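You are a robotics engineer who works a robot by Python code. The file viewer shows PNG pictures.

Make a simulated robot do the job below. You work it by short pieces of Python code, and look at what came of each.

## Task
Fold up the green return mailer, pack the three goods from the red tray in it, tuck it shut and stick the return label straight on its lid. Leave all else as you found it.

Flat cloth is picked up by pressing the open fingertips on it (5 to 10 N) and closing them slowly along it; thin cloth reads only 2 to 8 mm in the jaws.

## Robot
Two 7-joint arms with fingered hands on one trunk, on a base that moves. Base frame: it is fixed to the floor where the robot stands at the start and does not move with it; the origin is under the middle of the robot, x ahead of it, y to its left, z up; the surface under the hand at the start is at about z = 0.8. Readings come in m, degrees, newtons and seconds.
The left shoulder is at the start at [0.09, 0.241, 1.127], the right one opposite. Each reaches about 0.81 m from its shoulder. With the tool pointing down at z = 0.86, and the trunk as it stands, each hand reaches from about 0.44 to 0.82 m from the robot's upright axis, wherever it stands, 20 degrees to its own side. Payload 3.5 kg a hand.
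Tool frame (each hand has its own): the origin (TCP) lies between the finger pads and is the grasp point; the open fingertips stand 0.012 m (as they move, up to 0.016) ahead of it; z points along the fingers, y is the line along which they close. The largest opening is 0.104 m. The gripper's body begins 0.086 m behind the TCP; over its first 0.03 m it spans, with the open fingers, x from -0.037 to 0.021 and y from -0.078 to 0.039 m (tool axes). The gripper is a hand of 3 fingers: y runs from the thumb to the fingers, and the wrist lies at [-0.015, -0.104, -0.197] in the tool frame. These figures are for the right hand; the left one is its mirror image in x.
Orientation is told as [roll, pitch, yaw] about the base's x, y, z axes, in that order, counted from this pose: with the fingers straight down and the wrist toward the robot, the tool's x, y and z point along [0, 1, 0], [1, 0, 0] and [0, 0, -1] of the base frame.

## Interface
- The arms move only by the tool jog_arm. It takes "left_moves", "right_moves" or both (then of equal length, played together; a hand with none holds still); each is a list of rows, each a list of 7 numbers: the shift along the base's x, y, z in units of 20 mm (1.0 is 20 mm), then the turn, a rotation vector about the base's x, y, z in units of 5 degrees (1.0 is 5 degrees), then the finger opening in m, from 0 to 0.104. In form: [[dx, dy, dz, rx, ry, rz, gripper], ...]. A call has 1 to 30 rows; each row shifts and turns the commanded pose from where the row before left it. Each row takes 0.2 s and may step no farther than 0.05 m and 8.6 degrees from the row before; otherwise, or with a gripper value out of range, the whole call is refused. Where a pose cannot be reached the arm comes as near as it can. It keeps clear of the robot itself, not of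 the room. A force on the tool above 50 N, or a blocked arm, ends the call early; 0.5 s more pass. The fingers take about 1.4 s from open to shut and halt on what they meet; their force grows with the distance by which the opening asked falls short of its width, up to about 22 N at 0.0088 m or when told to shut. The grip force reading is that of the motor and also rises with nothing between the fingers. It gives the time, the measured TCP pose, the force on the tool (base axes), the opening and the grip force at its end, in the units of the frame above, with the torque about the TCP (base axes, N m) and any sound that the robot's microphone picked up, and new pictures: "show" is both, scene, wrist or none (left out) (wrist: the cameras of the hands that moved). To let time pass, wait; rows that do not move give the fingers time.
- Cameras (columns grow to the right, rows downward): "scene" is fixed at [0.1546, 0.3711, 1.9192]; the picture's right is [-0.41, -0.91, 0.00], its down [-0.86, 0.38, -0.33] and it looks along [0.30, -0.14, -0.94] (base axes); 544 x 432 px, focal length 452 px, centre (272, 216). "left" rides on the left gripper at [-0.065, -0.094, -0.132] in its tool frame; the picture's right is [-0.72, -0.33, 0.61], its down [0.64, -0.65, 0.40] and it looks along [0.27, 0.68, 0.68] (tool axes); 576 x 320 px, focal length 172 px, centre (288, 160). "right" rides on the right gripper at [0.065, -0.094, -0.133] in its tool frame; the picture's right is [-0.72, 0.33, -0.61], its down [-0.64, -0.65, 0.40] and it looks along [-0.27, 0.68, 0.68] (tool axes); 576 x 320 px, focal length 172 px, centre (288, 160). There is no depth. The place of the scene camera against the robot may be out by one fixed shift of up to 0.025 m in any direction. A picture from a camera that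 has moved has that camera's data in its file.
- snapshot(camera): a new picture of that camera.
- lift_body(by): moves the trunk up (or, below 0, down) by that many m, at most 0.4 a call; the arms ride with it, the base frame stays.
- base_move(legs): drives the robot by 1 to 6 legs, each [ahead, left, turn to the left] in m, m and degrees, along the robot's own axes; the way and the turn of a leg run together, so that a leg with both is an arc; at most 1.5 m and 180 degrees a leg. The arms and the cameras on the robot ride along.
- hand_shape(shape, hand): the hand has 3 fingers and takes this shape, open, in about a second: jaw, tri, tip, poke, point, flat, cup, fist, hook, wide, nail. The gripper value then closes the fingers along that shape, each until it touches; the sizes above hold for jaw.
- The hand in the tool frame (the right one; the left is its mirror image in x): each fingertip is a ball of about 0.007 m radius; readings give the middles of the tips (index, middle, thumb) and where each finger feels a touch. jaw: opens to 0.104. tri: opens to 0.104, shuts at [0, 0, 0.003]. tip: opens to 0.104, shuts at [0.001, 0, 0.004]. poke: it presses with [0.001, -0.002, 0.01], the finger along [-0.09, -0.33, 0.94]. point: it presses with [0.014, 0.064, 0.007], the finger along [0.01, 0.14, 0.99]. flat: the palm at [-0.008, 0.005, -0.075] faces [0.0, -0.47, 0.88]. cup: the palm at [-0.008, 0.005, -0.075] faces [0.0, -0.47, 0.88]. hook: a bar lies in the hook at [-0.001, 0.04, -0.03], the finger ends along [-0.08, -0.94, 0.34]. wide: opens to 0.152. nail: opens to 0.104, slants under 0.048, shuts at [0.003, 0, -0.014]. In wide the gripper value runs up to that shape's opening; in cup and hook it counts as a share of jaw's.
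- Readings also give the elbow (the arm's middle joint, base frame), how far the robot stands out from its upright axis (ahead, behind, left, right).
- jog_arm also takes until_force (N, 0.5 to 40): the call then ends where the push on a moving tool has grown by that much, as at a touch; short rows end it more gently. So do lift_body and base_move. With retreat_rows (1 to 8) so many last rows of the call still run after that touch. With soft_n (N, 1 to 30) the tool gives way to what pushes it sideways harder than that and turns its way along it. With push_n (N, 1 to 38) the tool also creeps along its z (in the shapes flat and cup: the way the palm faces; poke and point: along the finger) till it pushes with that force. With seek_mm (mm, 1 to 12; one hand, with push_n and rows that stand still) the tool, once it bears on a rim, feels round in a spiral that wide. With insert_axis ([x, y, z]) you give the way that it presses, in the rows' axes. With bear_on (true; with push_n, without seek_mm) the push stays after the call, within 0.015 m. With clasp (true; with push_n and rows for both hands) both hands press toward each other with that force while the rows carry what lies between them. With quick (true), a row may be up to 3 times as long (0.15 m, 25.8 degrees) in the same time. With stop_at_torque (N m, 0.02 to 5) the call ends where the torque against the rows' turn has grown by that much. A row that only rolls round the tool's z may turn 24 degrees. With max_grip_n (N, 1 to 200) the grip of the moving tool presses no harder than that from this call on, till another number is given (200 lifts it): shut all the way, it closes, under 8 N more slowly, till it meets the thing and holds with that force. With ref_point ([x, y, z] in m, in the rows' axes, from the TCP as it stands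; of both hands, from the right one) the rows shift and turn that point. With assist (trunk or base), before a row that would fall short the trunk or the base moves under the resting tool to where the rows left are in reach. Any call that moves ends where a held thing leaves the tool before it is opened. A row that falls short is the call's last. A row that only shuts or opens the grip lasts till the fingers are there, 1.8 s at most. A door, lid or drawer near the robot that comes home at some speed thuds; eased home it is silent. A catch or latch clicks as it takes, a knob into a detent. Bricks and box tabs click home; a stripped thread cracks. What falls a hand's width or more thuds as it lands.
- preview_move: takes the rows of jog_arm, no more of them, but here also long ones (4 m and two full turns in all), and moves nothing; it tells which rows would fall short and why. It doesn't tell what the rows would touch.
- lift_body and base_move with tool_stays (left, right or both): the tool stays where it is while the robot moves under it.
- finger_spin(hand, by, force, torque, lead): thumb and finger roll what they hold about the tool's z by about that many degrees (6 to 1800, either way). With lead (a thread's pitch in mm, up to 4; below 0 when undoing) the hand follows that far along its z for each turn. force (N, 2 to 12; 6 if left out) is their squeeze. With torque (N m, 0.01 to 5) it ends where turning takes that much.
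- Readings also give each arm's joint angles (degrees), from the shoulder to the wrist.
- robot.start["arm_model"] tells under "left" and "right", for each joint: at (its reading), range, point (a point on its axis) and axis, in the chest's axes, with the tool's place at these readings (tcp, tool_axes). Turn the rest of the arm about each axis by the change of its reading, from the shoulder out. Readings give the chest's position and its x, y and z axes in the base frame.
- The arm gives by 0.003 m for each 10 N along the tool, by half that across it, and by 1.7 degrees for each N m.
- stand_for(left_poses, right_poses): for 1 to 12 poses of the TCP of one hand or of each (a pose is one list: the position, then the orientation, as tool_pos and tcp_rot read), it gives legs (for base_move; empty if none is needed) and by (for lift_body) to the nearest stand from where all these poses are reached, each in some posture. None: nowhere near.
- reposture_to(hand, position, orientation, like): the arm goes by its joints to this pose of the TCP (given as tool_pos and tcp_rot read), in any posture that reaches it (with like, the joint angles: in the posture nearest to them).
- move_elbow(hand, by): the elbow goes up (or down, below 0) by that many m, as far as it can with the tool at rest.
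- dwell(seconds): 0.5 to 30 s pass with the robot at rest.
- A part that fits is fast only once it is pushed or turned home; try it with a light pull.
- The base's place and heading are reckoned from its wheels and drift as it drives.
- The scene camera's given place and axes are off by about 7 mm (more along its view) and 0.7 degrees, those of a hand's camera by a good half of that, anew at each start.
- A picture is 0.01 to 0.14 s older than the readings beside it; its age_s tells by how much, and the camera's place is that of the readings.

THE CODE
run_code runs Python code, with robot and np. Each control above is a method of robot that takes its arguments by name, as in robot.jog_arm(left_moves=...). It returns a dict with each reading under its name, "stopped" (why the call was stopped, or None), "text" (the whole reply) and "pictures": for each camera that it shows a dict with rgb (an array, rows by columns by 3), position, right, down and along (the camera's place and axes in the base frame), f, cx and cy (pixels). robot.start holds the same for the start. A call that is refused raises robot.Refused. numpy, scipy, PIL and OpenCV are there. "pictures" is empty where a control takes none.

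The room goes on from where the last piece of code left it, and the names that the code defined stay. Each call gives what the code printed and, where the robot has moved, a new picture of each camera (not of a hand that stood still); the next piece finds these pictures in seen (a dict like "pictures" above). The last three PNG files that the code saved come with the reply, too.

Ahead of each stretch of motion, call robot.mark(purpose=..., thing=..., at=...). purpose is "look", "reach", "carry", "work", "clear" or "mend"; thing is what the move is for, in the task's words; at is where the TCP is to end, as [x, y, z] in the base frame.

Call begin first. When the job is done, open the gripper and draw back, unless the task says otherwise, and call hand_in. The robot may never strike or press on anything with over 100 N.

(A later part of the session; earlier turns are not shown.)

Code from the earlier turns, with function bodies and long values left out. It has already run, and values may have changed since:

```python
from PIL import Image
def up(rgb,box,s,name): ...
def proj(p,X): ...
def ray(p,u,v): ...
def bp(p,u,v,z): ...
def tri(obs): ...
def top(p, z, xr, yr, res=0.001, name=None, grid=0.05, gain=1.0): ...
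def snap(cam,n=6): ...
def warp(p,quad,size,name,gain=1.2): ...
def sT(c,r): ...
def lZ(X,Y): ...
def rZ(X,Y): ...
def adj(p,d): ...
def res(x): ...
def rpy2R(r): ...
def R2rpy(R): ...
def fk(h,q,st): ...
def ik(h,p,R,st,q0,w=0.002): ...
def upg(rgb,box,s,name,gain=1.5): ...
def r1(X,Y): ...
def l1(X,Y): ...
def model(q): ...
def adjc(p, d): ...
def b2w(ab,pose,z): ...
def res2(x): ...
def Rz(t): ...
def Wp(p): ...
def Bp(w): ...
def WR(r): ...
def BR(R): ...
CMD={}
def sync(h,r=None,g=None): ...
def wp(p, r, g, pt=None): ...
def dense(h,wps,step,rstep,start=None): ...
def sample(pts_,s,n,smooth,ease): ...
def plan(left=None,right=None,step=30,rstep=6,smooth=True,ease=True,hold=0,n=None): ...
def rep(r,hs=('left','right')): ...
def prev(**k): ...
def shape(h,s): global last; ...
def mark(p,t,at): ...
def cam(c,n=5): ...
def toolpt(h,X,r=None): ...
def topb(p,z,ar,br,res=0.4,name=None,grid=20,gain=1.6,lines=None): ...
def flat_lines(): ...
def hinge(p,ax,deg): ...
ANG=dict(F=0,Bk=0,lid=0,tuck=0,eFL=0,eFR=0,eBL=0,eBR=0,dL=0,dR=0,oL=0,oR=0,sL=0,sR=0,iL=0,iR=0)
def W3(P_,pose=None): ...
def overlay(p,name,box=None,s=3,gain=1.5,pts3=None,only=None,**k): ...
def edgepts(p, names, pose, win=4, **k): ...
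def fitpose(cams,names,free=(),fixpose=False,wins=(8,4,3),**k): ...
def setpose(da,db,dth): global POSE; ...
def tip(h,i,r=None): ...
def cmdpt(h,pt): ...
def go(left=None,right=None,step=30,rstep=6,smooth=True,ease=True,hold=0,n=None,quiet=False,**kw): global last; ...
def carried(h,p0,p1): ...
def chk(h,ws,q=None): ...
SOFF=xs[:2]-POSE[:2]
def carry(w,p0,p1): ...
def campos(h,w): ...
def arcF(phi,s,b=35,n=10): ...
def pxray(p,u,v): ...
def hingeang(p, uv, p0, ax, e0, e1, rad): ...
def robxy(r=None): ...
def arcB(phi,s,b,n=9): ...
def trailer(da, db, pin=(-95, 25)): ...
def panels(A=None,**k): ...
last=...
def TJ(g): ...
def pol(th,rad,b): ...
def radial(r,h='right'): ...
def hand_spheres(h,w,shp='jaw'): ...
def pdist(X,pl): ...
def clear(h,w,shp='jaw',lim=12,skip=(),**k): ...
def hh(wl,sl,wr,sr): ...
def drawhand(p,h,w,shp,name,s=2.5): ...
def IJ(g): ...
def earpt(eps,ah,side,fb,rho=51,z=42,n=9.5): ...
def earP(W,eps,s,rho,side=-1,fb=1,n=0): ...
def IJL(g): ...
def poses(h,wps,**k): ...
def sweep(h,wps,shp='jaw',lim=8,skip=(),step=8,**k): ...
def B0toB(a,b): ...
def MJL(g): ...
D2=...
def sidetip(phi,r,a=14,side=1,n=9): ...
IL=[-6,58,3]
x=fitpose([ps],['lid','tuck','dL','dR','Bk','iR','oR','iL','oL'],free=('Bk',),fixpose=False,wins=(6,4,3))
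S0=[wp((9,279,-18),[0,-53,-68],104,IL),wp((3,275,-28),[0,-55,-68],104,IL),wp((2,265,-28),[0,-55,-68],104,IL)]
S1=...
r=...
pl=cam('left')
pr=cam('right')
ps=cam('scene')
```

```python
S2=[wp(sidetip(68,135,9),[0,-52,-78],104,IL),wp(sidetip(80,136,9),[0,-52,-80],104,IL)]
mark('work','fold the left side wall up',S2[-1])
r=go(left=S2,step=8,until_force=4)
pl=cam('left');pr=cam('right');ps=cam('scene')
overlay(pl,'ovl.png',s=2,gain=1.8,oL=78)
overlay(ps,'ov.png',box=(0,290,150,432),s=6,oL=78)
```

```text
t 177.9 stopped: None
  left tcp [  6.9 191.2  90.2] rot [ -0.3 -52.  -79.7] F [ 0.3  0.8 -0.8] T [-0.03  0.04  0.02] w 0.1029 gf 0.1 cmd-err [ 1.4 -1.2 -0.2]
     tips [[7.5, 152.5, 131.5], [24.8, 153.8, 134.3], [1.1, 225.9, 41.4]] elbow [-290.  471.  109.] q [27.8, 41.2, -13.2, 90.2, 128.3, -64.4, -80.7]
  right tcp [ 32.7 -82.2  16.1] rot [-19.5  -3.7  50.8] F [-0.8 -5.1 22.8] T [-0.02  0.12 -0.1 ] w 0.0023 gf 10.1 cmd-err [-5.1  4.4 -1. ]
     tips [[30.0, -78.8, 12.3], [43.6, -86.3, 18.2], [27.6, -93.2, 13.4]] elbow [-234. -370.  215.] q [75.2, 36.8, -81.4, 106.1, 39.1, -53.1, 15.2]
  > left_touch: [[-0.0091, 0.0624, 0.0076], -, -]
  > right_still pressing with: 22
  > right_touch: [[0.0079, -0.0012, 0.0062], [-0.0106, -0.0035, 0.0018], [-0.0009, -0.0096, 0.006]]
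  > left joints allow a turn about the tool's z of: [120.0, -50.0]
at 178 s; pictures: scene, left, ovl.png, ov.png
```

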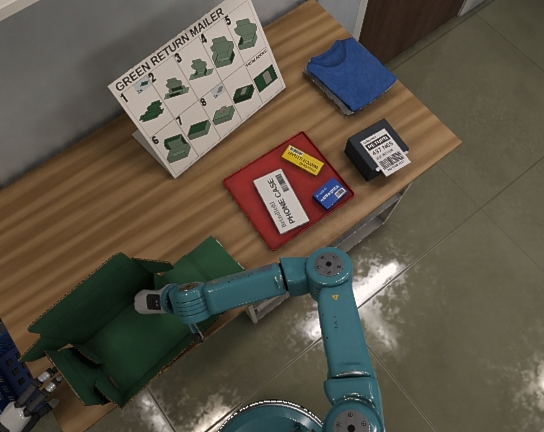

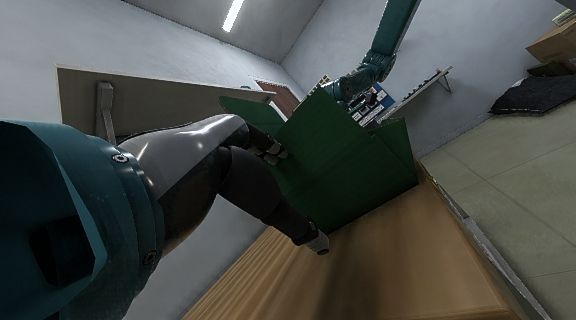

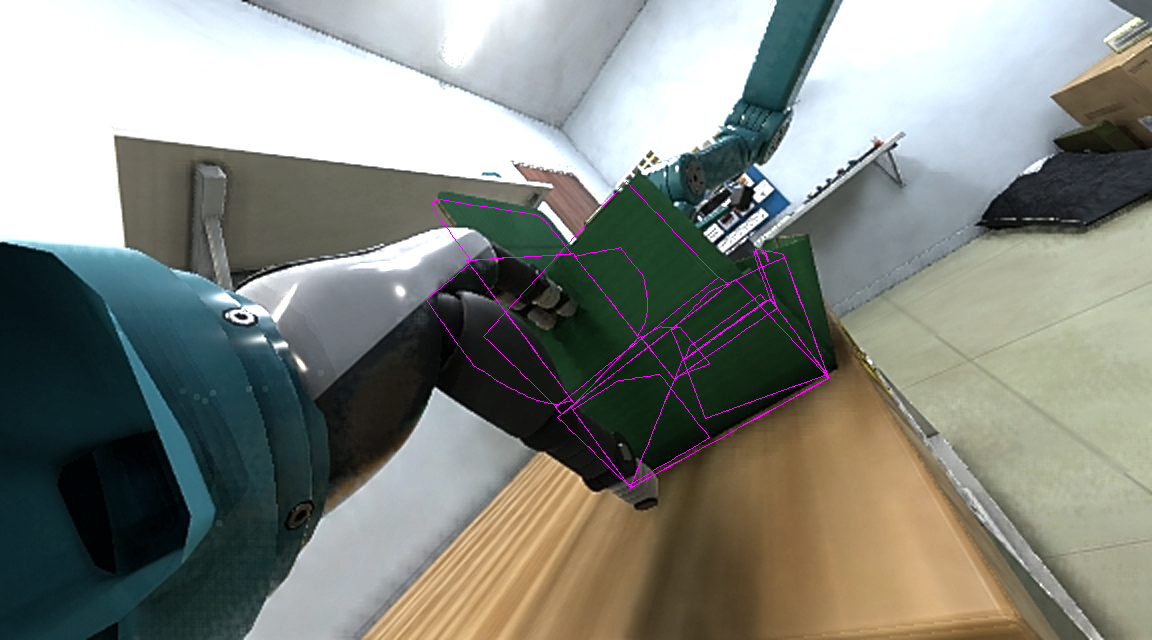

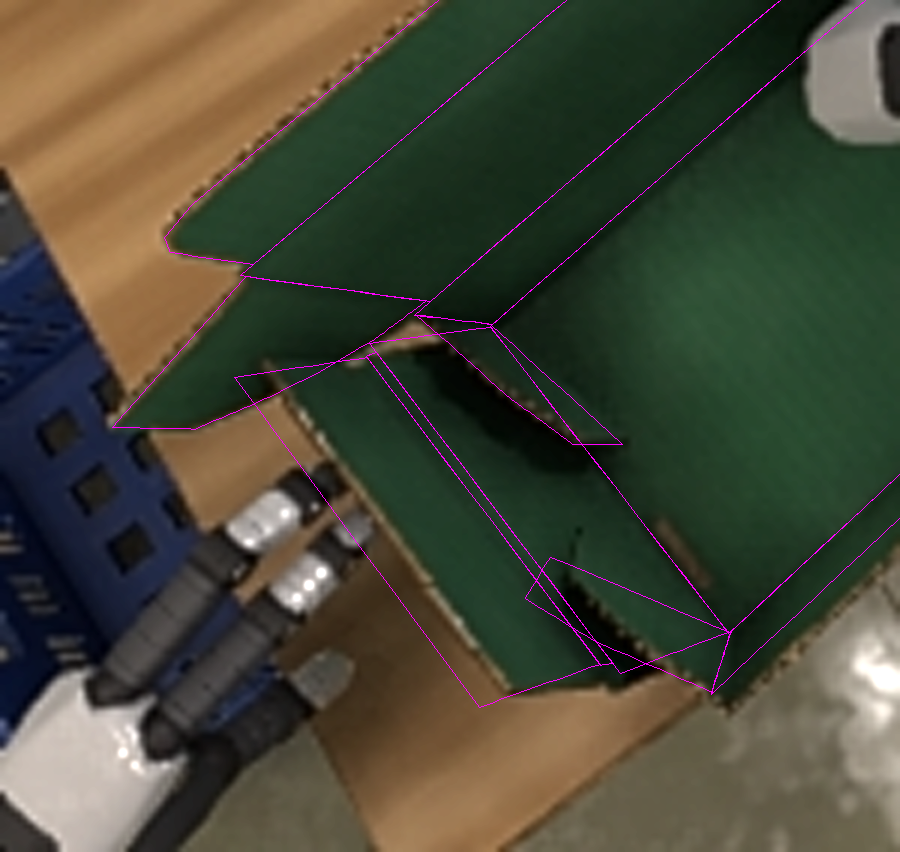

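```python
def two(F,T,zd,gmax=104):
    F=np.array(F,float);T=np.array(T,float);y=F-T;D=np.linalg.norm(y);y/=D;z=np.array(zd,float);z-=y*(z@y);z/=np.linalg.norm(z);x=np.cross(y,z)
    g=min(D-15,gmax);return wp(F,np.c_[x,y,z],g,[0,g/2+7,3.5])
def innerpt(psi,r,a,side=1,n=8.7):
    p=np.radians(psi);h=np.array([119-7*np.sin(p/2),80.5+7*np.cos(p/2)]);u=np.array([-np.sin(p),np.cos(p)]);m=np.array([np.cos(p),np.sin(p)])
    q=h+r*u+n*m;return np.array([a,side*q[0],q[1]]),np.array([0,side*m[0],m[1]])
def onpanel(h,psi,r,a,T,zd,side=1):
    P,m=innerpt(psi,r,a,side);F=P.copy();sx=-1 if h=='left' else 1
    for _ in range(4):
        w=two(F,T,zd);g=w[2]*1000
        tips=[Bp(w[0]+w[1]@np.array([sx*x,g/2+7,3.5])/1000) for x in(6,-11)]
        k=np.argmin([(t-P)@m for t in tips]);d=(tips[k]-P)@m;F=F-m*d
    return w
ANG.update(F=62,eFL=88,oL=88)
G=[(5,53,6,(-20,215,60),(0.15,-0.7,-0.7)),(25,52,-4,(-72,182,92),(0.3,-0.4,-0.85)),(48,50,-17,(-114,136,92),(0.35,-0.2,-0.9)),(68,49,-22,(-127,100,68),(0.35,-0.05,-0.9)),(76,48,-19,(-122,94,53),(0.4,0,-0.9))]
S3=[onpanel('left',*q) for q in G]
G2=[(80,48,-17,(-87.5,90,54),(0.4,0,-0.9)),(110,48,-17,(-87.5,88,52),(0.2,0.03,-0.9)),(140,50,-17,(-87.5,88,48),(0,0.08,-0.9)),(165,52,-17,(-87.5,92,42),(0,0.12,-0.9)),(180,52,-17,(-87.5,96,38),(0,0.15,-0.9))]
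S4=[onpanel('left',*q) for q in G2]
chk('left',S3+S4)
for w,q in zip(S3,G): print(q[0],round(w[2]*1000),clear('left',w,sL=q[0]/2,iL=q[0]/2,oL=90),hh(w,'jaw',CMD['right'],'jaw'))
for w,q in zip(S4,G2): print(q[0],round(w[2]*1000),clear('left',w,sL=q[0]/2,iL=q[0]/2,oL=90,F=90),hh(w,'jaw',CMD['right'],'jaw'))
prev(left=S3+S4,step=25,rstep=6)
```

```text
left [ -7. 169. 105.] [ -3. -41. -74.] q [ 30.  48. -19. 106. 115. -52. -60.] err 0.0 elbow [-288.  496.  138.] wrist [-40. 375. 186.]
left [-39. 145. 119.] [ -3. -25. -48.] q [ 30.  52. -24. 136.  52. -53.  14.] err 0.0 elbow [-289.  506.  149.] wrist [-140.  293.  253.]
left [-66. 112. 114.] [ -1. -19. -27.] q [ 75.  50. -76. 144.  25. -79.  71.] err 7.9 elbow [-183.  477.  235.] wrist [-190.  200.  273.]
left [-75.  87.  95.] [  2. -23. -14.] q [  69.   32.  -86.  144.   -0. -106.   81.] err 0.0 elbow [-158.  398.  183.] wrist [-243.  137.  235.]
left [-72.  82.  84.] [  5. -27. -13.] q [  68.   28.  -91.  140.   -9. -110.   82.] err 0.0 elbow [-157.  381.  173.] wrist [-252.  120.  211.]
left [-54.  80.  82.] [  7. -34. -17.] q [  69.   31.  -96.  138.  -18. -103.   83.] err 0.0 elbow [-160.  394.  178.] wrist [-246.  128.  186.]
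left [-53.  76.  69.] [  6. -20. -19.] q [ 71.  32. -88. 136.   5. -98.  79.] err 0.0 elbow [-152.  396.  192.] wrist [-211.  124.  220.]
left [-52.  78.  55.] [  5.  -5. -16.] q [ 72.  29. -80. 129.  24. -99.  75.] err 0.0 elbow [-145.  384.  197.] wrist [-171.  109.  242.]
left [-52.  86.  42.] [ 8.  5. -9.] q [  74.   26.  -77.  121.   34. -105.   76.] err 0.0 elbow [-137.  365.  199.] wrist [-140.   89.  248.]
left [-51.  94.  37.] [10.  8. -3.] q [  73.   24.  -77.  117.   36. -109.   79.] err 0.0 elbow [-136.  355.  197.] wrist [-129.   80.  246.]
5 104 {'iL': (-1, 23)} 152
25 97 {'iL': (-1, 23)} 133
48 100 {'iL': (0, 23)} 112
68 103 {'F': (3, 43), 'iL': (0, 23)} 97
76 104 {'F': (4, 42), 'iL': (0, 23)} 92
80 74 {'F': (-1, 43), 'iL': (0, 23)} 89
110 64 {'F': (-1, 43), 'iL': (-1, 32)} 83
140 59 {'F': (-1, 43), 'iL': (-1, 32)} 79
165 57 {'F': (-2, 40), 'iL': (0, 32)} 87
180 56 {'F': (-3, 40), 'eFL': (8, 32), 'eBL': (2, 29), 'oL': (7, 32), 'sL': (6, 26), 'iL': (0, 32)} 79
25 rows: left hand would fall short: row 11, 12, 13, 14 (row 11: joint 4 at its end (1 is at the shoulder); short by 0.014 m and 7.0 degrees; another posture of the arm reaches the last pose; with assist the robot looks for a place from which the rows are in reach)
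left fingertips at the last pose, as now bent (base frame): [[0.363, 0.701, 0.823], [0.361, 0.718, 0.826], [0.252, 0.672, 0.842]]
at 178 s; pictures: scene
```

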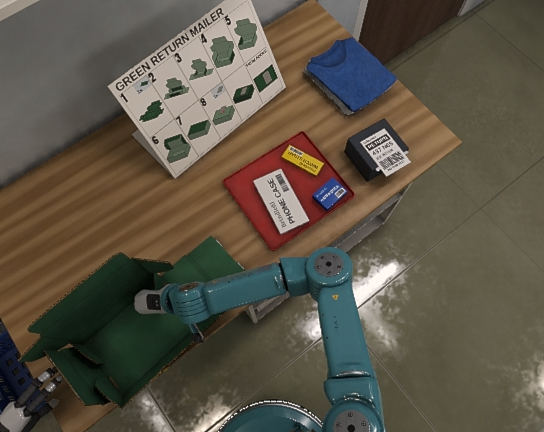

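```python
print([l for l in last['text'].split('\n') if l.startswith(('trunk','chest'))])
pp=fk('left',np.array(last['left_joint angles']),last)[2];SH=Bp(pp[1]);print('shoulder',np.round(SH))
G=[(5,53,8,(-15,215,62),(0.1,-0.65,-0.7)),(25,52,0,(-60,195,98),(0.1,-0.3,-0.9)),(48,50,-12,(-104,142,108),(0.1,-0.0,-0.9)),(66,49,-20,(-126,102,80),(0.2,0.1,-0.9)),(76,48,-19,(-122,94,58),(0.4,0.05,-0.9))]
S3=[onpanel('left',*q) for q in G]
chk('left',S3)
for w,q in zip(S3,G): print(q[0],round(w[2]*1000),clear('left',w,sL=q[0]/2,iL=q[0]/2,oL=90),hh(w,'jaw',CMD['right'],'jaw'),round(np.linalg.norm(Bp(w[0]+w[1]@np.array([15,-104,-197])/1000)-SH)))
prev(left=S3+S4,step=25,rstep=6)
```

```text
['trunk travel left (down, up): [-0.224, 0.53]', 'chest position: [-0.0447, 0.5121, 1.1293]', 'chest axes: [[0.9518, 0.2364, -0.1952], [-0.2411, 0.9705, 0.0001], [0.1895, 0.047, 0.9808]]']
shoulder [-401.  287.  326.]
left [ -3. 170. 106.] [ -4. -40. -76.] q [ 33.  47. -20. 102. 116. -56. -60.] err 0.0 elbow [-277.  491.  139.] wrist [-27. 376. 188.]
left [-30. 151. 122.] [ -5. -21. -56.] q [ 38.  52. -25. 127.  72. -57.  -1.] err 0.0 elbow [-267.  504.  162.] wrist [-97. 308. 267.]
left [-58. 115. 122.] [  3. -11. -31.] q [ 50.  34. -44. 142.  28. -97.  41.] err 0.0 elbow [-205.  419.  136.] wrist [-178.  190.  296.]
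left [-74.  88. 102.] [  9. -19. -14.] q [  48.   19.  -63.  140.  -10. -115.   49.] err 0.0 elbow [-209.  342.   98.] wrist [-235.  112.  255.]
left [-72.  82.  86.] [  8. -25. -13.] q [  45.   22.  -69.  139.  -21. -108.   55.] err 0.0 elbow [-224.  356.   90.] wrist [-249.  109.  220.]
5 104 {'iL': (-1, 23)} 152 409
25 100 {'iL': (-1, 23)} 133 311
48 94 {'iL': (0, 23)} 112 246
66 100 {'F': (7, 43), 'iL': (0, 23)} 98 252
76 102 {'F': (2, 43), 'iL': (0, 23)} 92 257
27 rows: every row is in reach
left fingertips at the last pose, as now bent (base frame): [[0.363, 0.7, 0.823], [0.361, 0.717, 0.826], [0.252, 0.672, 0.842]]
at 178 s; pictures: scene
```

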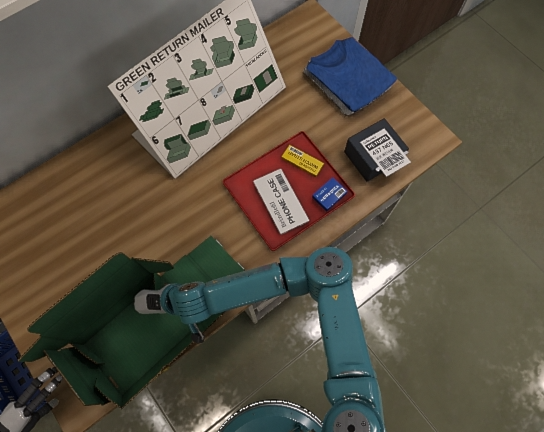

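```python
ims=[]
for F in (58,62,66):
    overlay(ps,'t.png',box=(90,330,200,420),s=5,only=('F','eFL'),F=F);ims.append(np.array(Image.open('t.png')))
Image.fromarray(np.hstack(ims)).save('ov.png')
ims=[]
for F in (58,62,66):
    overlay(pl,'t.png',box=(340,90,440,210),s=5,gain=2.2,only=('F','eFL'),F=F);ims.append(np.array(Image.open('t.png')))
Image.fromarray(np.hstack(ims)).save('ovl.png')
```

```text
at 178 s; pictures: ov.png, t.png, ovl.png
```

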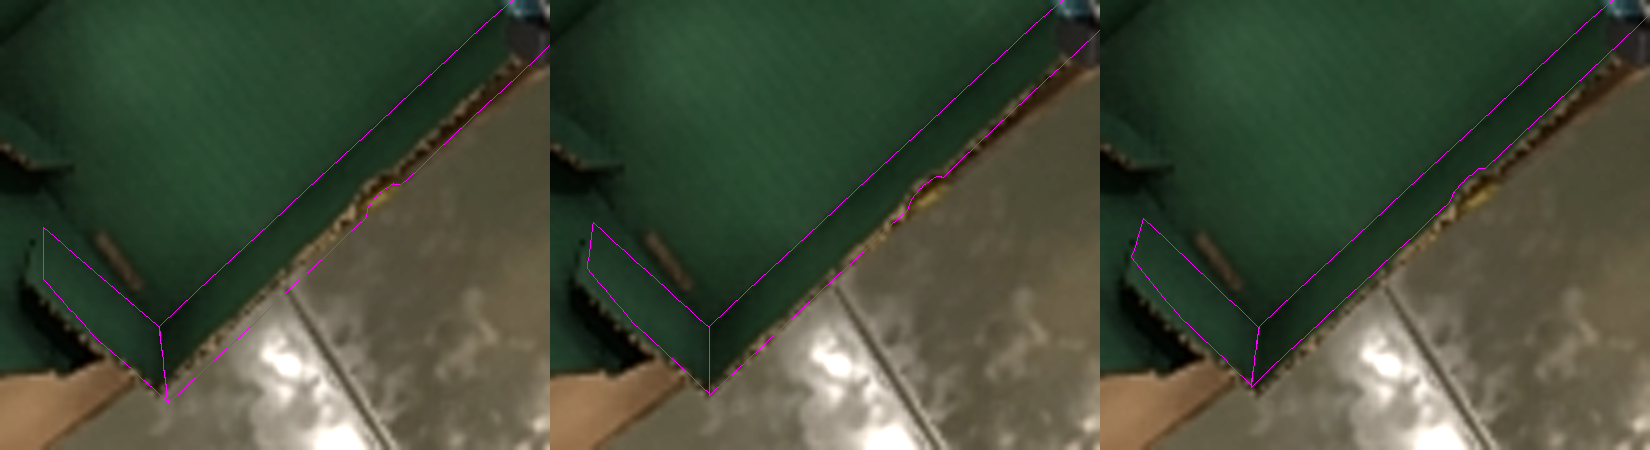

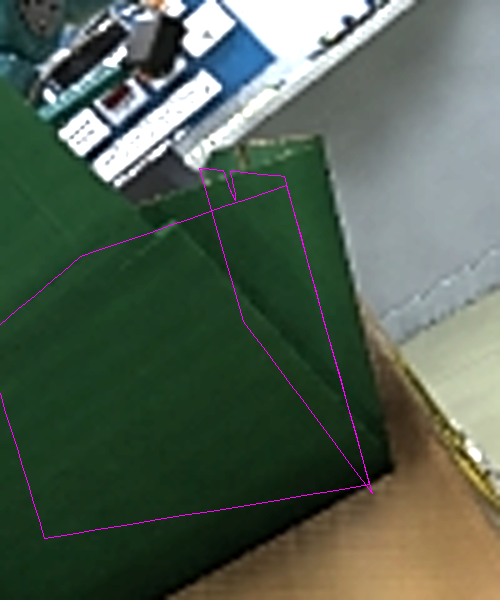

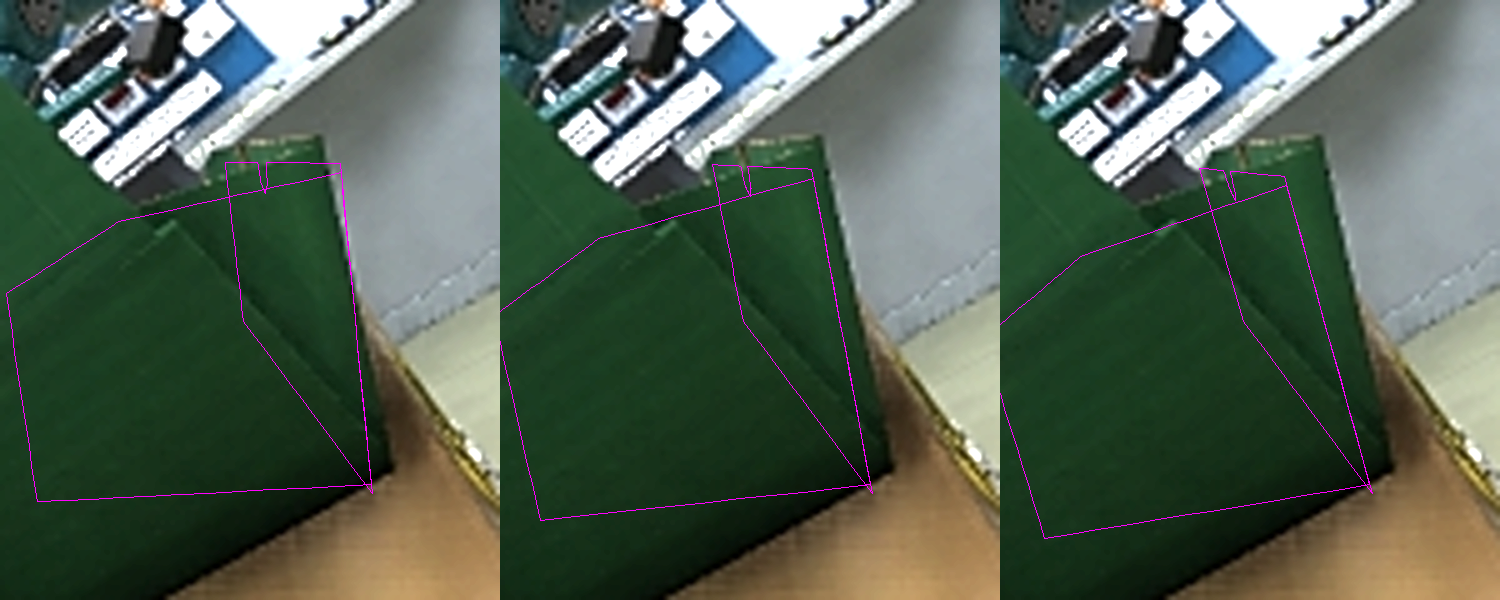

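```python
setpose(-1.2,0,0);ANG.update(F=63)
G=[(5,53,8,(-15,215,62),(0.1,-0.65,-0.7)),(25,52,0,(-60,195,98),(0.1,-0.3,-0.9)),(48,50,-13,(-105,142,108),(0.05,0.03,-0.9)),(66,49,-22,(-129,102,82),(0.15,0.12,-0.9)),(76,48,-21,(-125,94,59),(0.4,0.05,-0.9))]
S3=[onpanel('left',*q) for q in G]
prev(left=S3,step=18,rstep=5.5)
mark('work','fold the left inner wall over',S3[-1])
r=go(left=S3,step=18,rstep=5.5)
pl=cam('left');pr=cam('right');ps=cam('scene')
k=dict(oL=90,sL=38,iL=38)
overlay(pl,'ovl.png',s=2,gain=1.8,**k);overlay(pr,'ovr.png',s=2,gain=1.8,**k)
overlay(ps,'ov.png',box=(0,290,150,432),s=6,**k)
```

```text
18 rows: every row is in reach
left fingertips at the last pose, as now bent (base frame): [[0.344, 0.672, 0.905], [0.343, 0.688, 0.908], [0.237, 0.663, 0.86]]
t 182.3 stopped: None
  left tcp [-75.   84.5  89.1] rot [  7.5 -25.6 -12.4] F [-1.3  0.3  4.3] T [-0.12 -0.23 -0.03] w 0.0963 gf 0.0 cmd-err [ 1.  -2.3 -2.2]
     tips [[-21.5, 65.5, 112.9], [-20.1, 84.6, 111.7], [-125.9, 96.3, 62.0]] elbow [-125.  363.  221.] q [80.4, 25.7, -99.7, 140.7, 2.2, -114.6, 92.2]
  right tcp [ 33.9 -82.1  16.1] rot [-19.5  -3.7  50.8] F [-0.6 -5.3 24.2] T [-0.04  0.1  -0.09] w 0.0023 gf 9.5 cmd-err [-5.2  4.2 -1. ]
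     tips [[31.2, -78.6, 12.3], [44.8, -86.1, 18.2], [28.9, -93.0, 13.4]] elbow [-235. -374.  216.] q [75.2, 36.7, -81.4, 106.0, 39.0, -53.0, 15.3]
  > left_touch: [[-0.0103, 0.0595, 0.0052], -, -]
  > right_still pressing with: 22
  > right_touch: [[0.0074, -0.0011, 0.0055], [-0.0111, -0.003, 0.0018], [-0.0007, -0.009, 0.0044]]
  > left joints allow a turn about the tool's z of: [100.0, 0.0]
at 182 s; pictures: scene, left, ovl.png, ovr.png, ov.png
```

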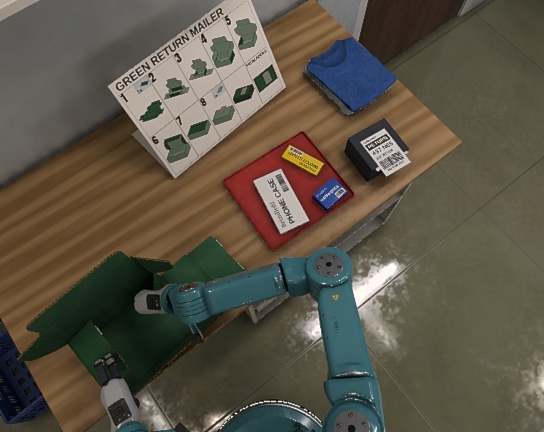

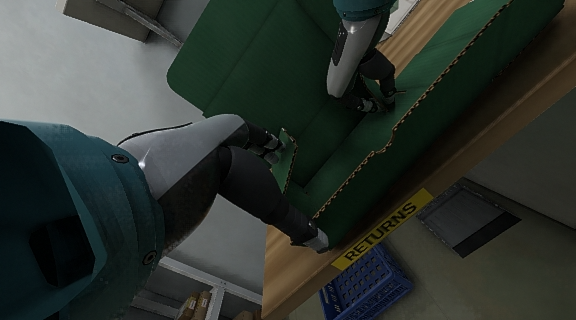

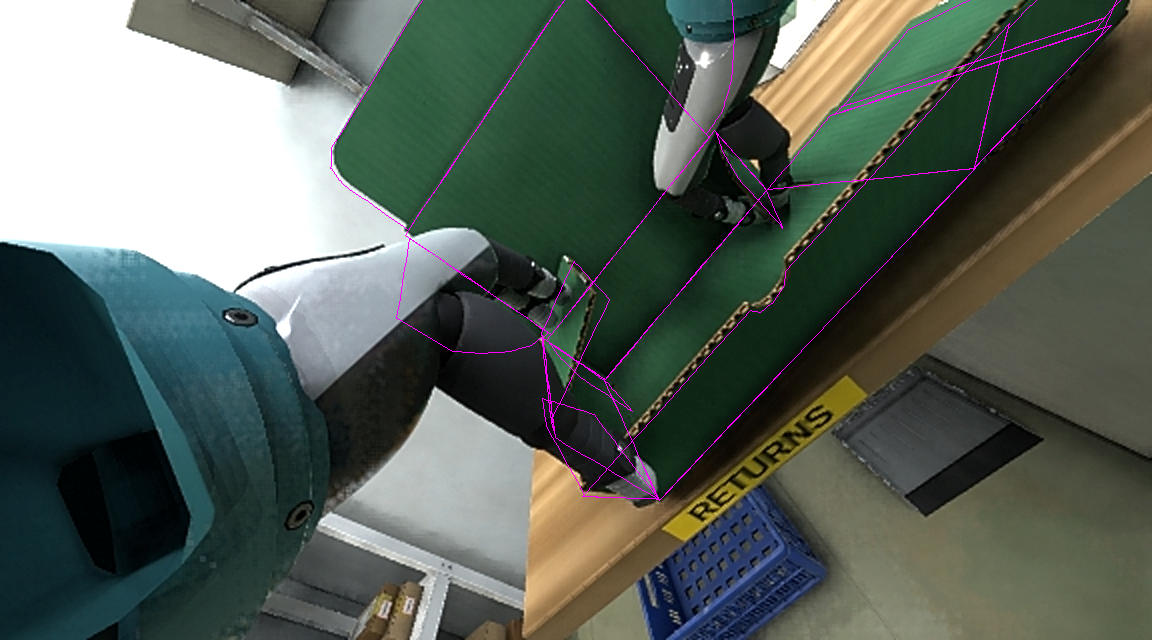

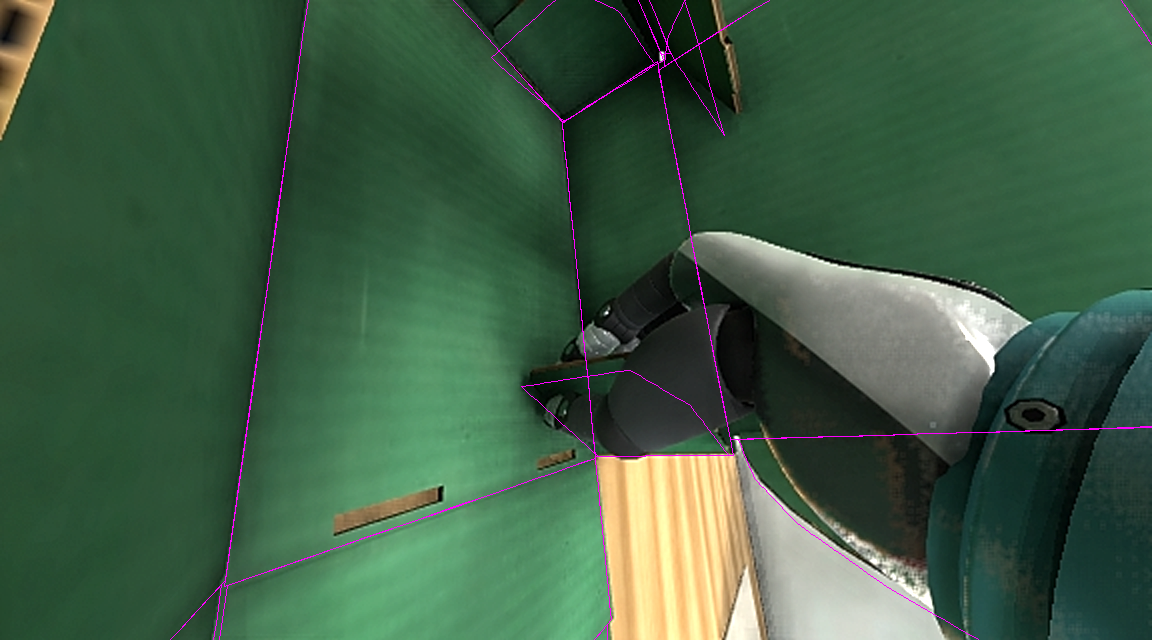

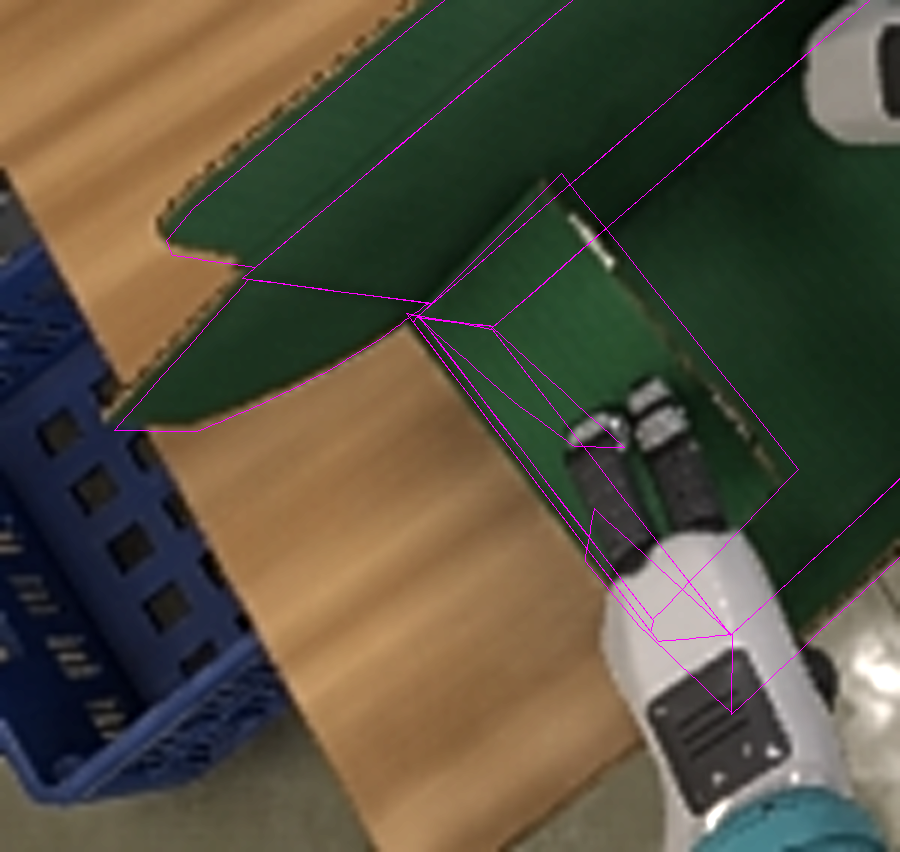

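```python
G2=[(78,48,-20,(-87.5,90,56),(0.4,0.03,-0.9)),(108,48,-19,(-87.5,88,52),(0.2,0.03,-0.9)),(140,50,-18,(-87.5,88,48),(0,0.08,-0.9)),(165,52,-18,(-87.5,92,42),(0,0.12,-0.9)),(180,52,-18,(-87.5,96,38),(0,0.15,-0.9))]
S4=[onpanel('left',*q) for q in G2]
mark('work','stand the front wall upright',S4[0])
r=go(left=S4[:1],n=5)
pl=cam('left');pr=cam('right');ps=cam('scene')
k=dict(oL=90,sL=38,iL=38,F=90,eFL=90,eBL=90)
overlay(pl,'ovl.png',s=2,gain=1.8,**k);overlay(pr,'ovr.png',s=2,gain=1.8,**k)
overlay(ps,'ov.png',box=(20,260,220,432),s=5,**k)
```

```text
t 183.9 stopped: None
  left tcp [-58.3  82.8  85.3] rot [  8.4 -35.5 -16.5] F [-3.   0.3  1.7] T [-0.01 -0.04  0.02] w 0.0882 gf 4.1 cmd-err [ 2.8 -3.  -1. ]
     tips [[-18.4, 65.9, 109.9], [-13.3, 81.3, 113.8], [-95.5, 95.4, 52.6]] elbow [-129.  373.  219.] q [81.1, 27.8, -109.2, 138.6, -13.5, -109.3, 93.9]
  right tcp [ 34.  -82.   16.1] rot [-19.5  -3.7  50.8] F [-1.4 -5.  24. ] T [-0.07  0.1  -0.09] w 0.0023 gf 10.1 cmd-err [-5.2  4.1 -1. ]
     tips [[31.3, -78.5, 12.3], [44.9, -86.0, 18.2], [28.9, -92.9, 13.4]] elbow [-235. -374.  216.] q [75.2, 36.7, -81.4, 106.0, 39.0, -53.0, 15.3]
  > left_touch: [[-0.008, 0.0463, 0.0083], -, [0.001, -0.0447, 0.0075]]
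  > right_still pressing with: 22
  > right_touch: [[0.0083, -0.0006, 0.0056], [-0.0121, -0.0032, 0.002], [-0.0011, -0.0096, 0.0051]]
  > left joints allow a turn about the tool's z of: [100.0, -70.0]
at 184 s; pictures: scene, left, ovl.png, ovr.png, ov.png
```

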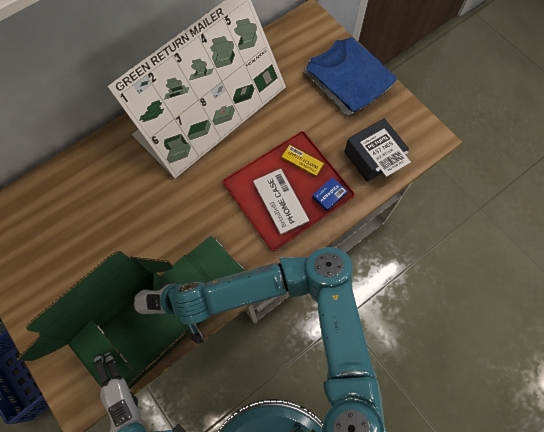

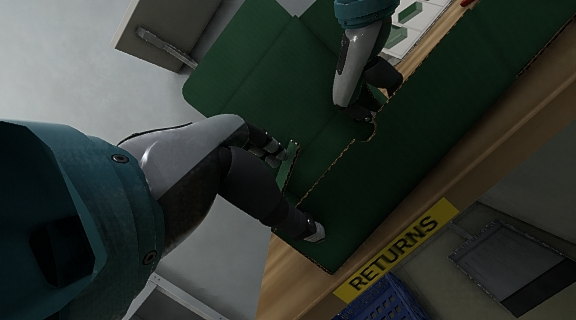

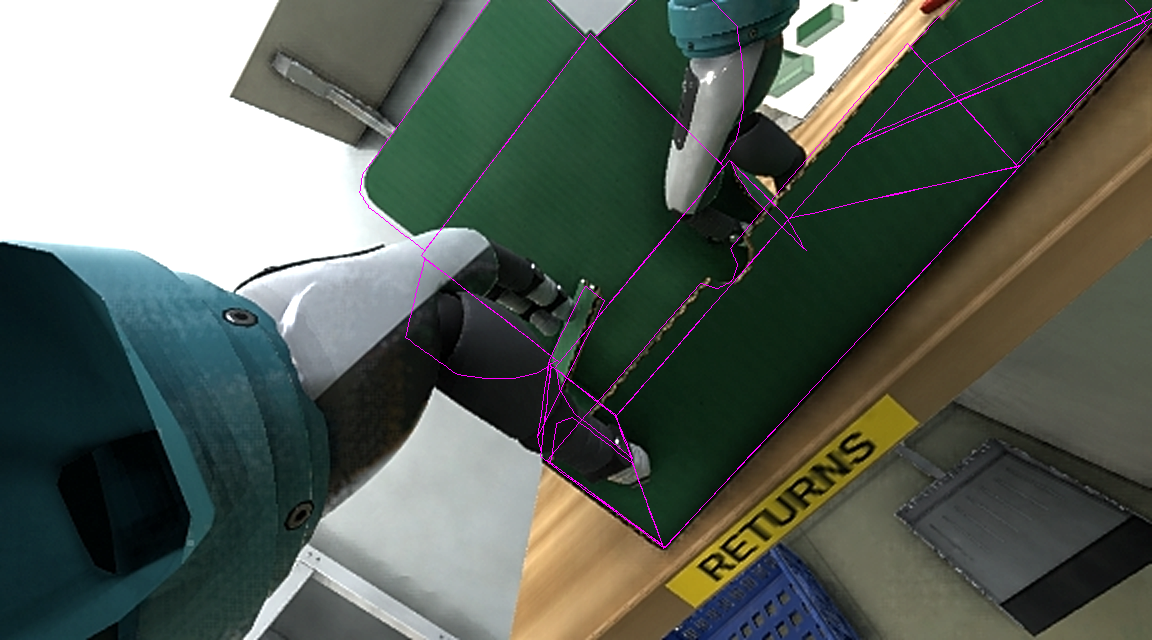

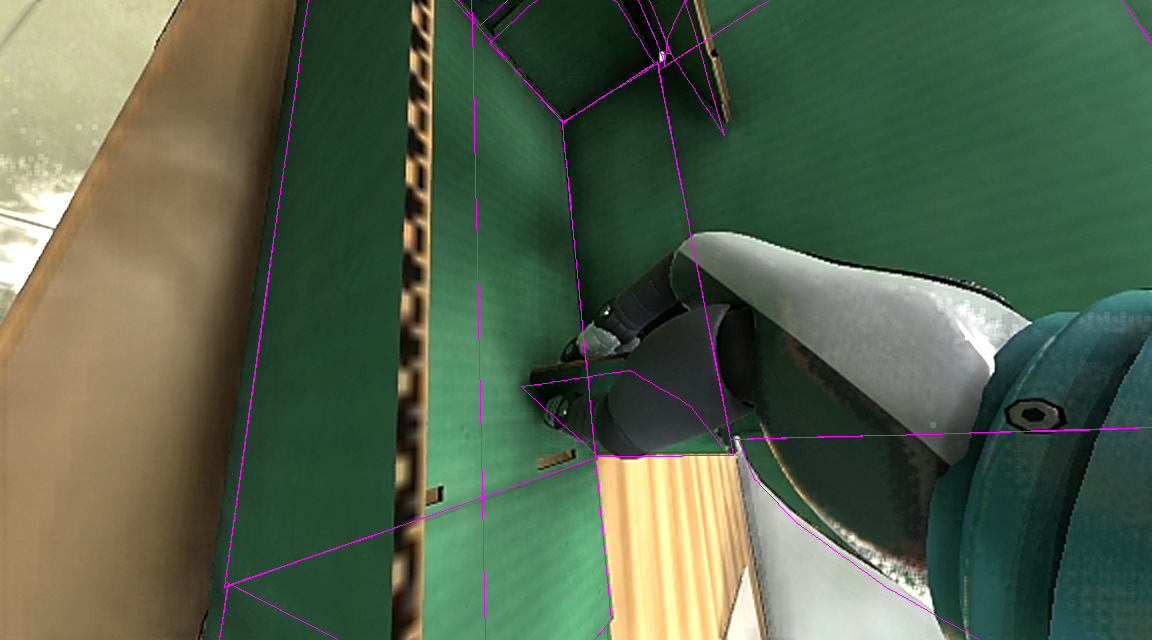

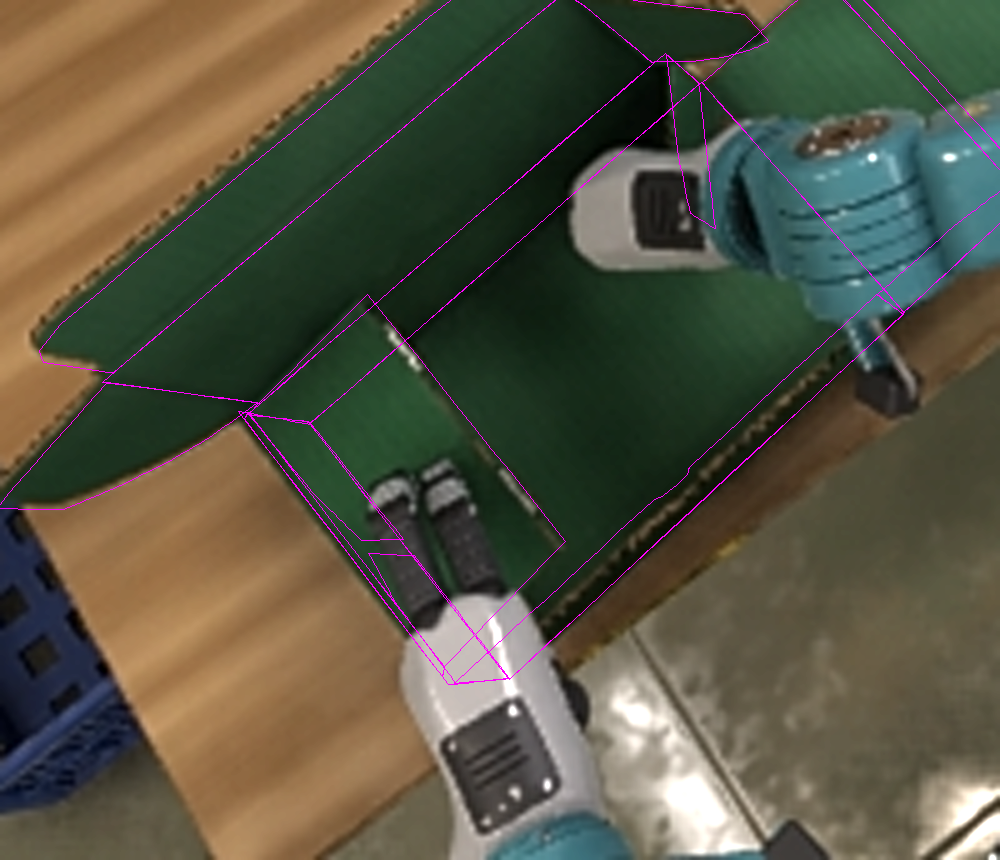

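```python
G2=[(84,48,-20,(-85.5,89,55),(0.38,0.03,-0.9)),(112,48,-19,(-85.5,87,52),(0.2,0.03,-0.9)),(140,50,-18,(-85.5,87,48),(0,0.08,-0.9)),(165,52,-18,(-85.5,91,42),(0,0.12,-0.9)),(180,52,-18,(-85.5,95,38),(0,0.15,-0.9))]
S4=[onpanel('left',*q) for q in G2]
mark('work','fold the left inner wall down',S4[1])
r=go(left=S4[:1],n=3,max_grip_n=12,quiet=None)
r=go(left=S4[1:2],step=7,rstep=4,until_force=9)
pl=cam('left');pr=cam('right');ps=cam('scene')
k=dict(oL=90,sL=56,iL=56,F=90,eFL=90,eBL=90)
overlay(pl,'ovl.png',s=2,gain=1.8,**k);overlay(pr,'ovr.png',s=2,gain=1.8,**k)
overlay(ps,'ov.png',box=(20,260,220,432),s=5,**k)
```

```text
t 185.1 stopped: None
  left tcp [-56.9  80.5  80.7] rot [  8.5 -33.5 -17.7] F [-0.7  0.8  3. ] T [-0.01 -0.02  0.04] w 0.0855 gf 4.9 cmd-err [ 2.5 -2.3  0.3]
     tips [[-19.5, 63.9, 102.2], [-13.9, 78.0, 105.6], [-92.0, 92.2, 50.9]] elbow [-129.  378.  223.] q [81.4, 28.6, -107.9, 138.3, -10.7, -106.7, 93.2]
  > left_touch: [[-0.0067, 0.0445, 0.009], -, [0.0024, -0.0412, 0.0083]]
  > right_still pressing with: 22
  > right_touch: [[0.008, -0.0007, 0.0057], [-0.0112, -0.0036, 0.0021], [-0.0012, -0.009, 0.0045]]
  > left joints allow a turn about the tool's z of: [100.0, -10.0]
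t 186.4 stopped: None
  left tcp [-54.1  77.3  69.5] rot [  5.6 -19.8 -18.6] F [-2.5  1.9  3.1] T [-0.05 -0.11  0.04] w 0.0749 gf 4.9 cmd-err [ 1.1 -1.7 -1.4]
     tips [[-17.4, 59.1, 79.4], [-8.7, 73.9, 82.6], [-90.2, 90.1, 51.6]] elbow [-132.  391.  238.] q [83.7, 31.8, -99.5, 136.5, 9.8, -96.7, 90.1]
  right tcp [ 34.  -82.   16.1] rot [-19.5  -3.7  50.8] F [-0.1 -5.5 24.4] T [-0.05  0.1  -0.05] w 0.0023 gf 10.2 cmd-err [-5.2  4.1 -1. ]
     tips [[31.3, -78.5, 12.3], [44.9, -86.0, 18.2], [28.9, -92.9, 13.4]] elbow [-235. -374.  217.] q [75.1, 36.7, -81.4, 105.9, 39.0, -53.0, 15.3]
  > left_touch: [[-0.0042, 0.038, 0.0101], [0.0152, 0.0465, 0.012], [0.0023, -0.036, 0.0063]]
  > right_still pressing with: 22
  > right_touch: [[0.008, -0.0012, 0.0068], [-0.0111, -0.0031, 0.0023], [-0.0015, -0.0085, 0.0051]]
  > left joints allow a turn about the tool's z of: [80.0, -20.0]
at 187 s; pictures: scene, left, ovl.png, ovr.png, ov.png
```

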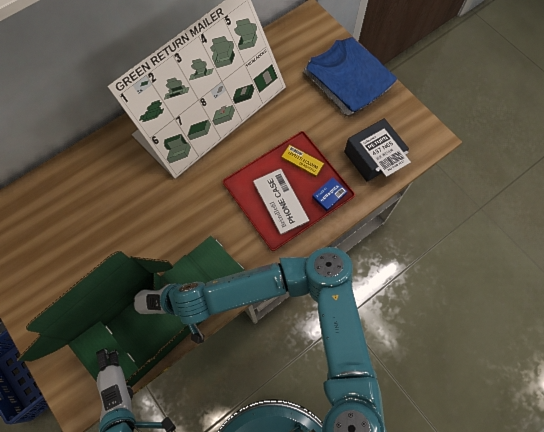

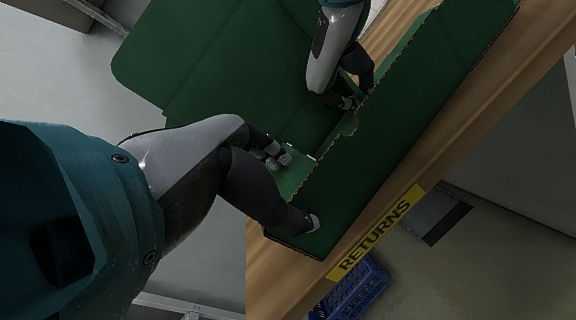

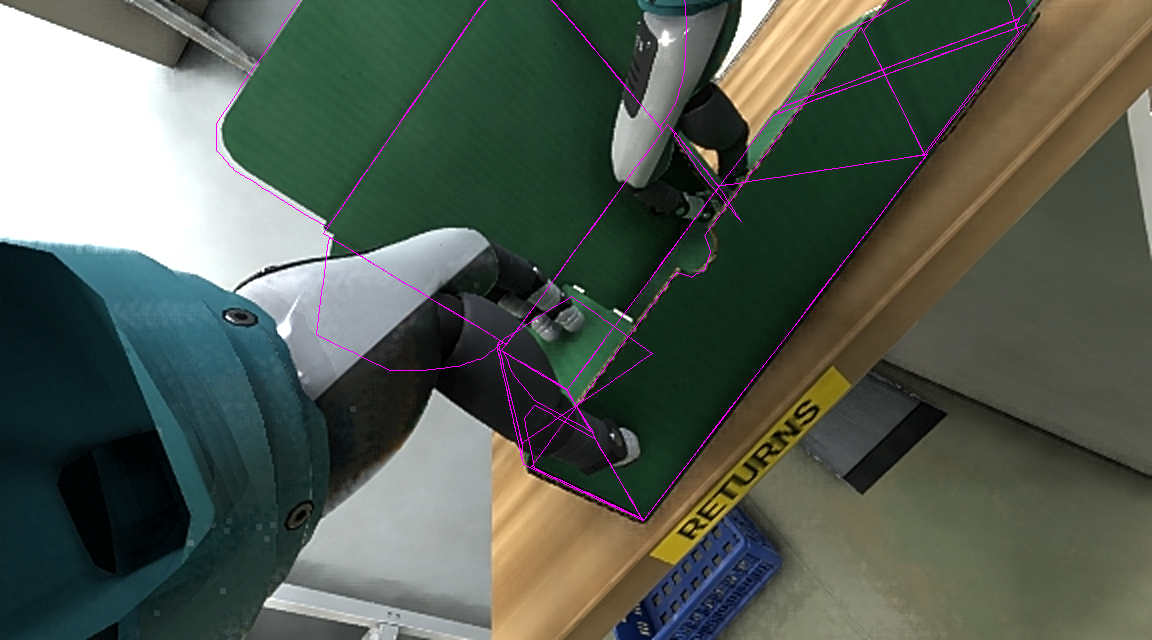

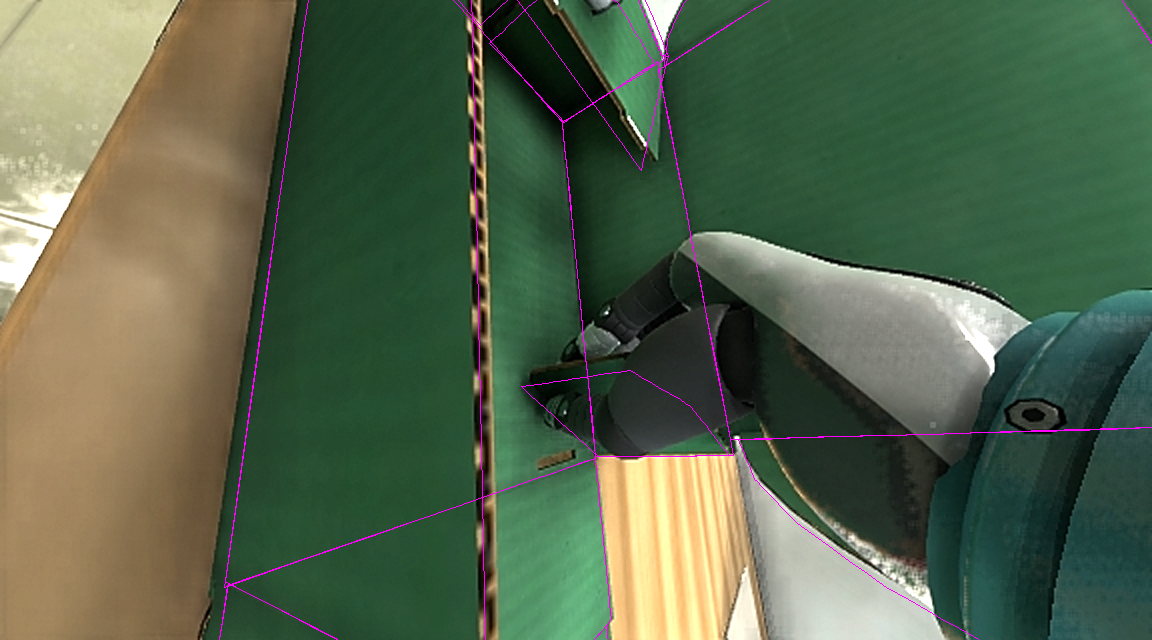

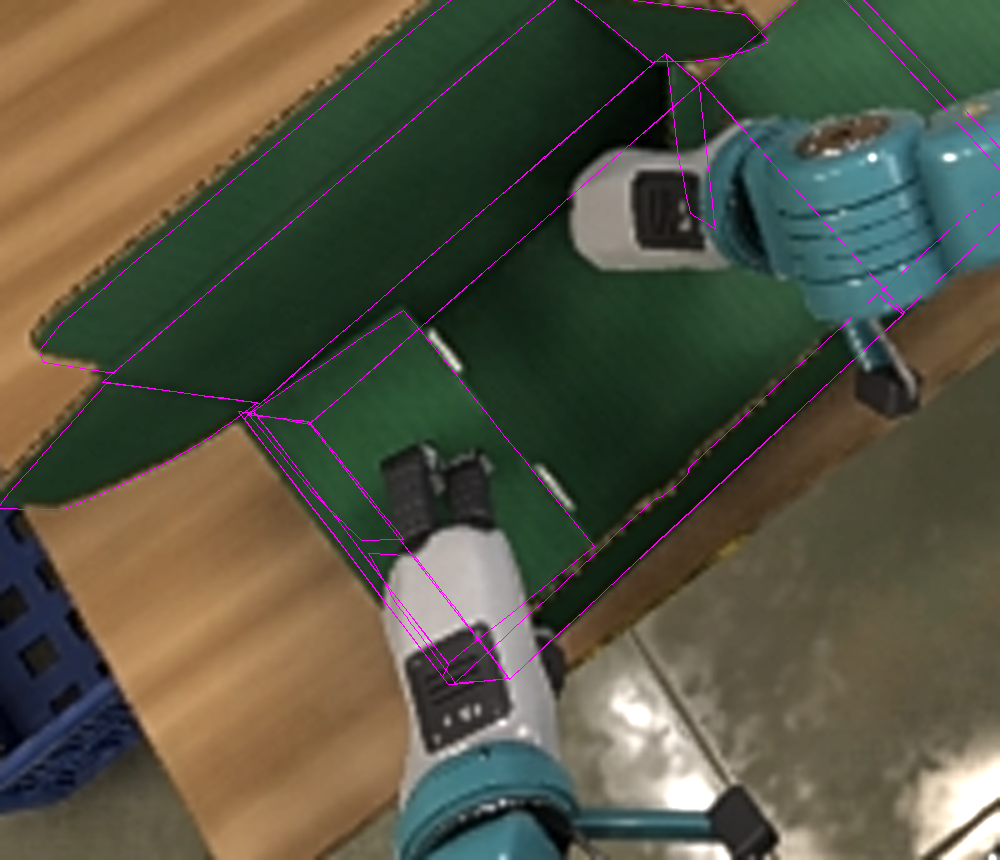

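```python
mark('work','fold the left inner wall down',S4[3])
r=go(left=S4[2:4],step=7,rstep=4,until_force=9)
pl=cam('left');pr=cam('right');ps=cam('scene')
k=dict(oL=90,sL=80,iL=80,F=90,eFL=90,eBL=90)
overlay(pl,'ovl.png',s=2,gain=1.8,**k);overlay(pr,'ovr.png',box=(190,0,390,120),s=5,gain=2.2,**k)
overlay(ps,'ov.png',box=(20,260,220,432),s=5,**k)
```

```text
t 188.6 stopped: None
  left tcp [-53.5  86.6  42.8] rot [ 7.   5.4 -8.8] F [-2.4 -1.8  2.2] T [ 0.02 -0.02 -0.02] w 0.0494 gf 1.2 cmd-err [ 2.5 -1.5 -0.4]
     tips [[-26.1, 76.8, 36.0], [-19.3, 91.4, 37.0], [-86.9, 91.4, 42.8]] elbow [-121.  370.  251.] q [85.9, 27.3, -89.9, 121.3, 42.9, -97.0, 86.1]
  right tcp [ 34.  -81.   15.7] rot [-19.6  -3.9  50.8] F [ 0.2 -5.  24.3] T [-0.03  0.06 -0.07] w 0.0023 gf 10.4 cmd-err [-5.2  3.2 -0.6]
     tips [[31.3, -77.6, 11.9], [44.9, -85.1, 17.9], [29.0, -91.9, 13.0]] elbow [-232. -374.  218.] q [75.2, 36.6, -81.3, 106.0, 38.9, -52.9, 15.3]
  > left_touch: [-, [0.0132, 0.0317, 0.0109], [0.0004, -0.0267, 0.0036]]
  > right_still pressing with: 22
  > right_touch: [[0.0082, -0.0002, 0.0076], [-0.0107, -0.0034, 0.0021], [-0.0005, -0.0084, 0.0048]]
  > left joints allow a turn about the tool's z of: [230.0, -110.0]
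at 189 s; pictures: scene, left, ovl.png, ovr.png, ov.png
```

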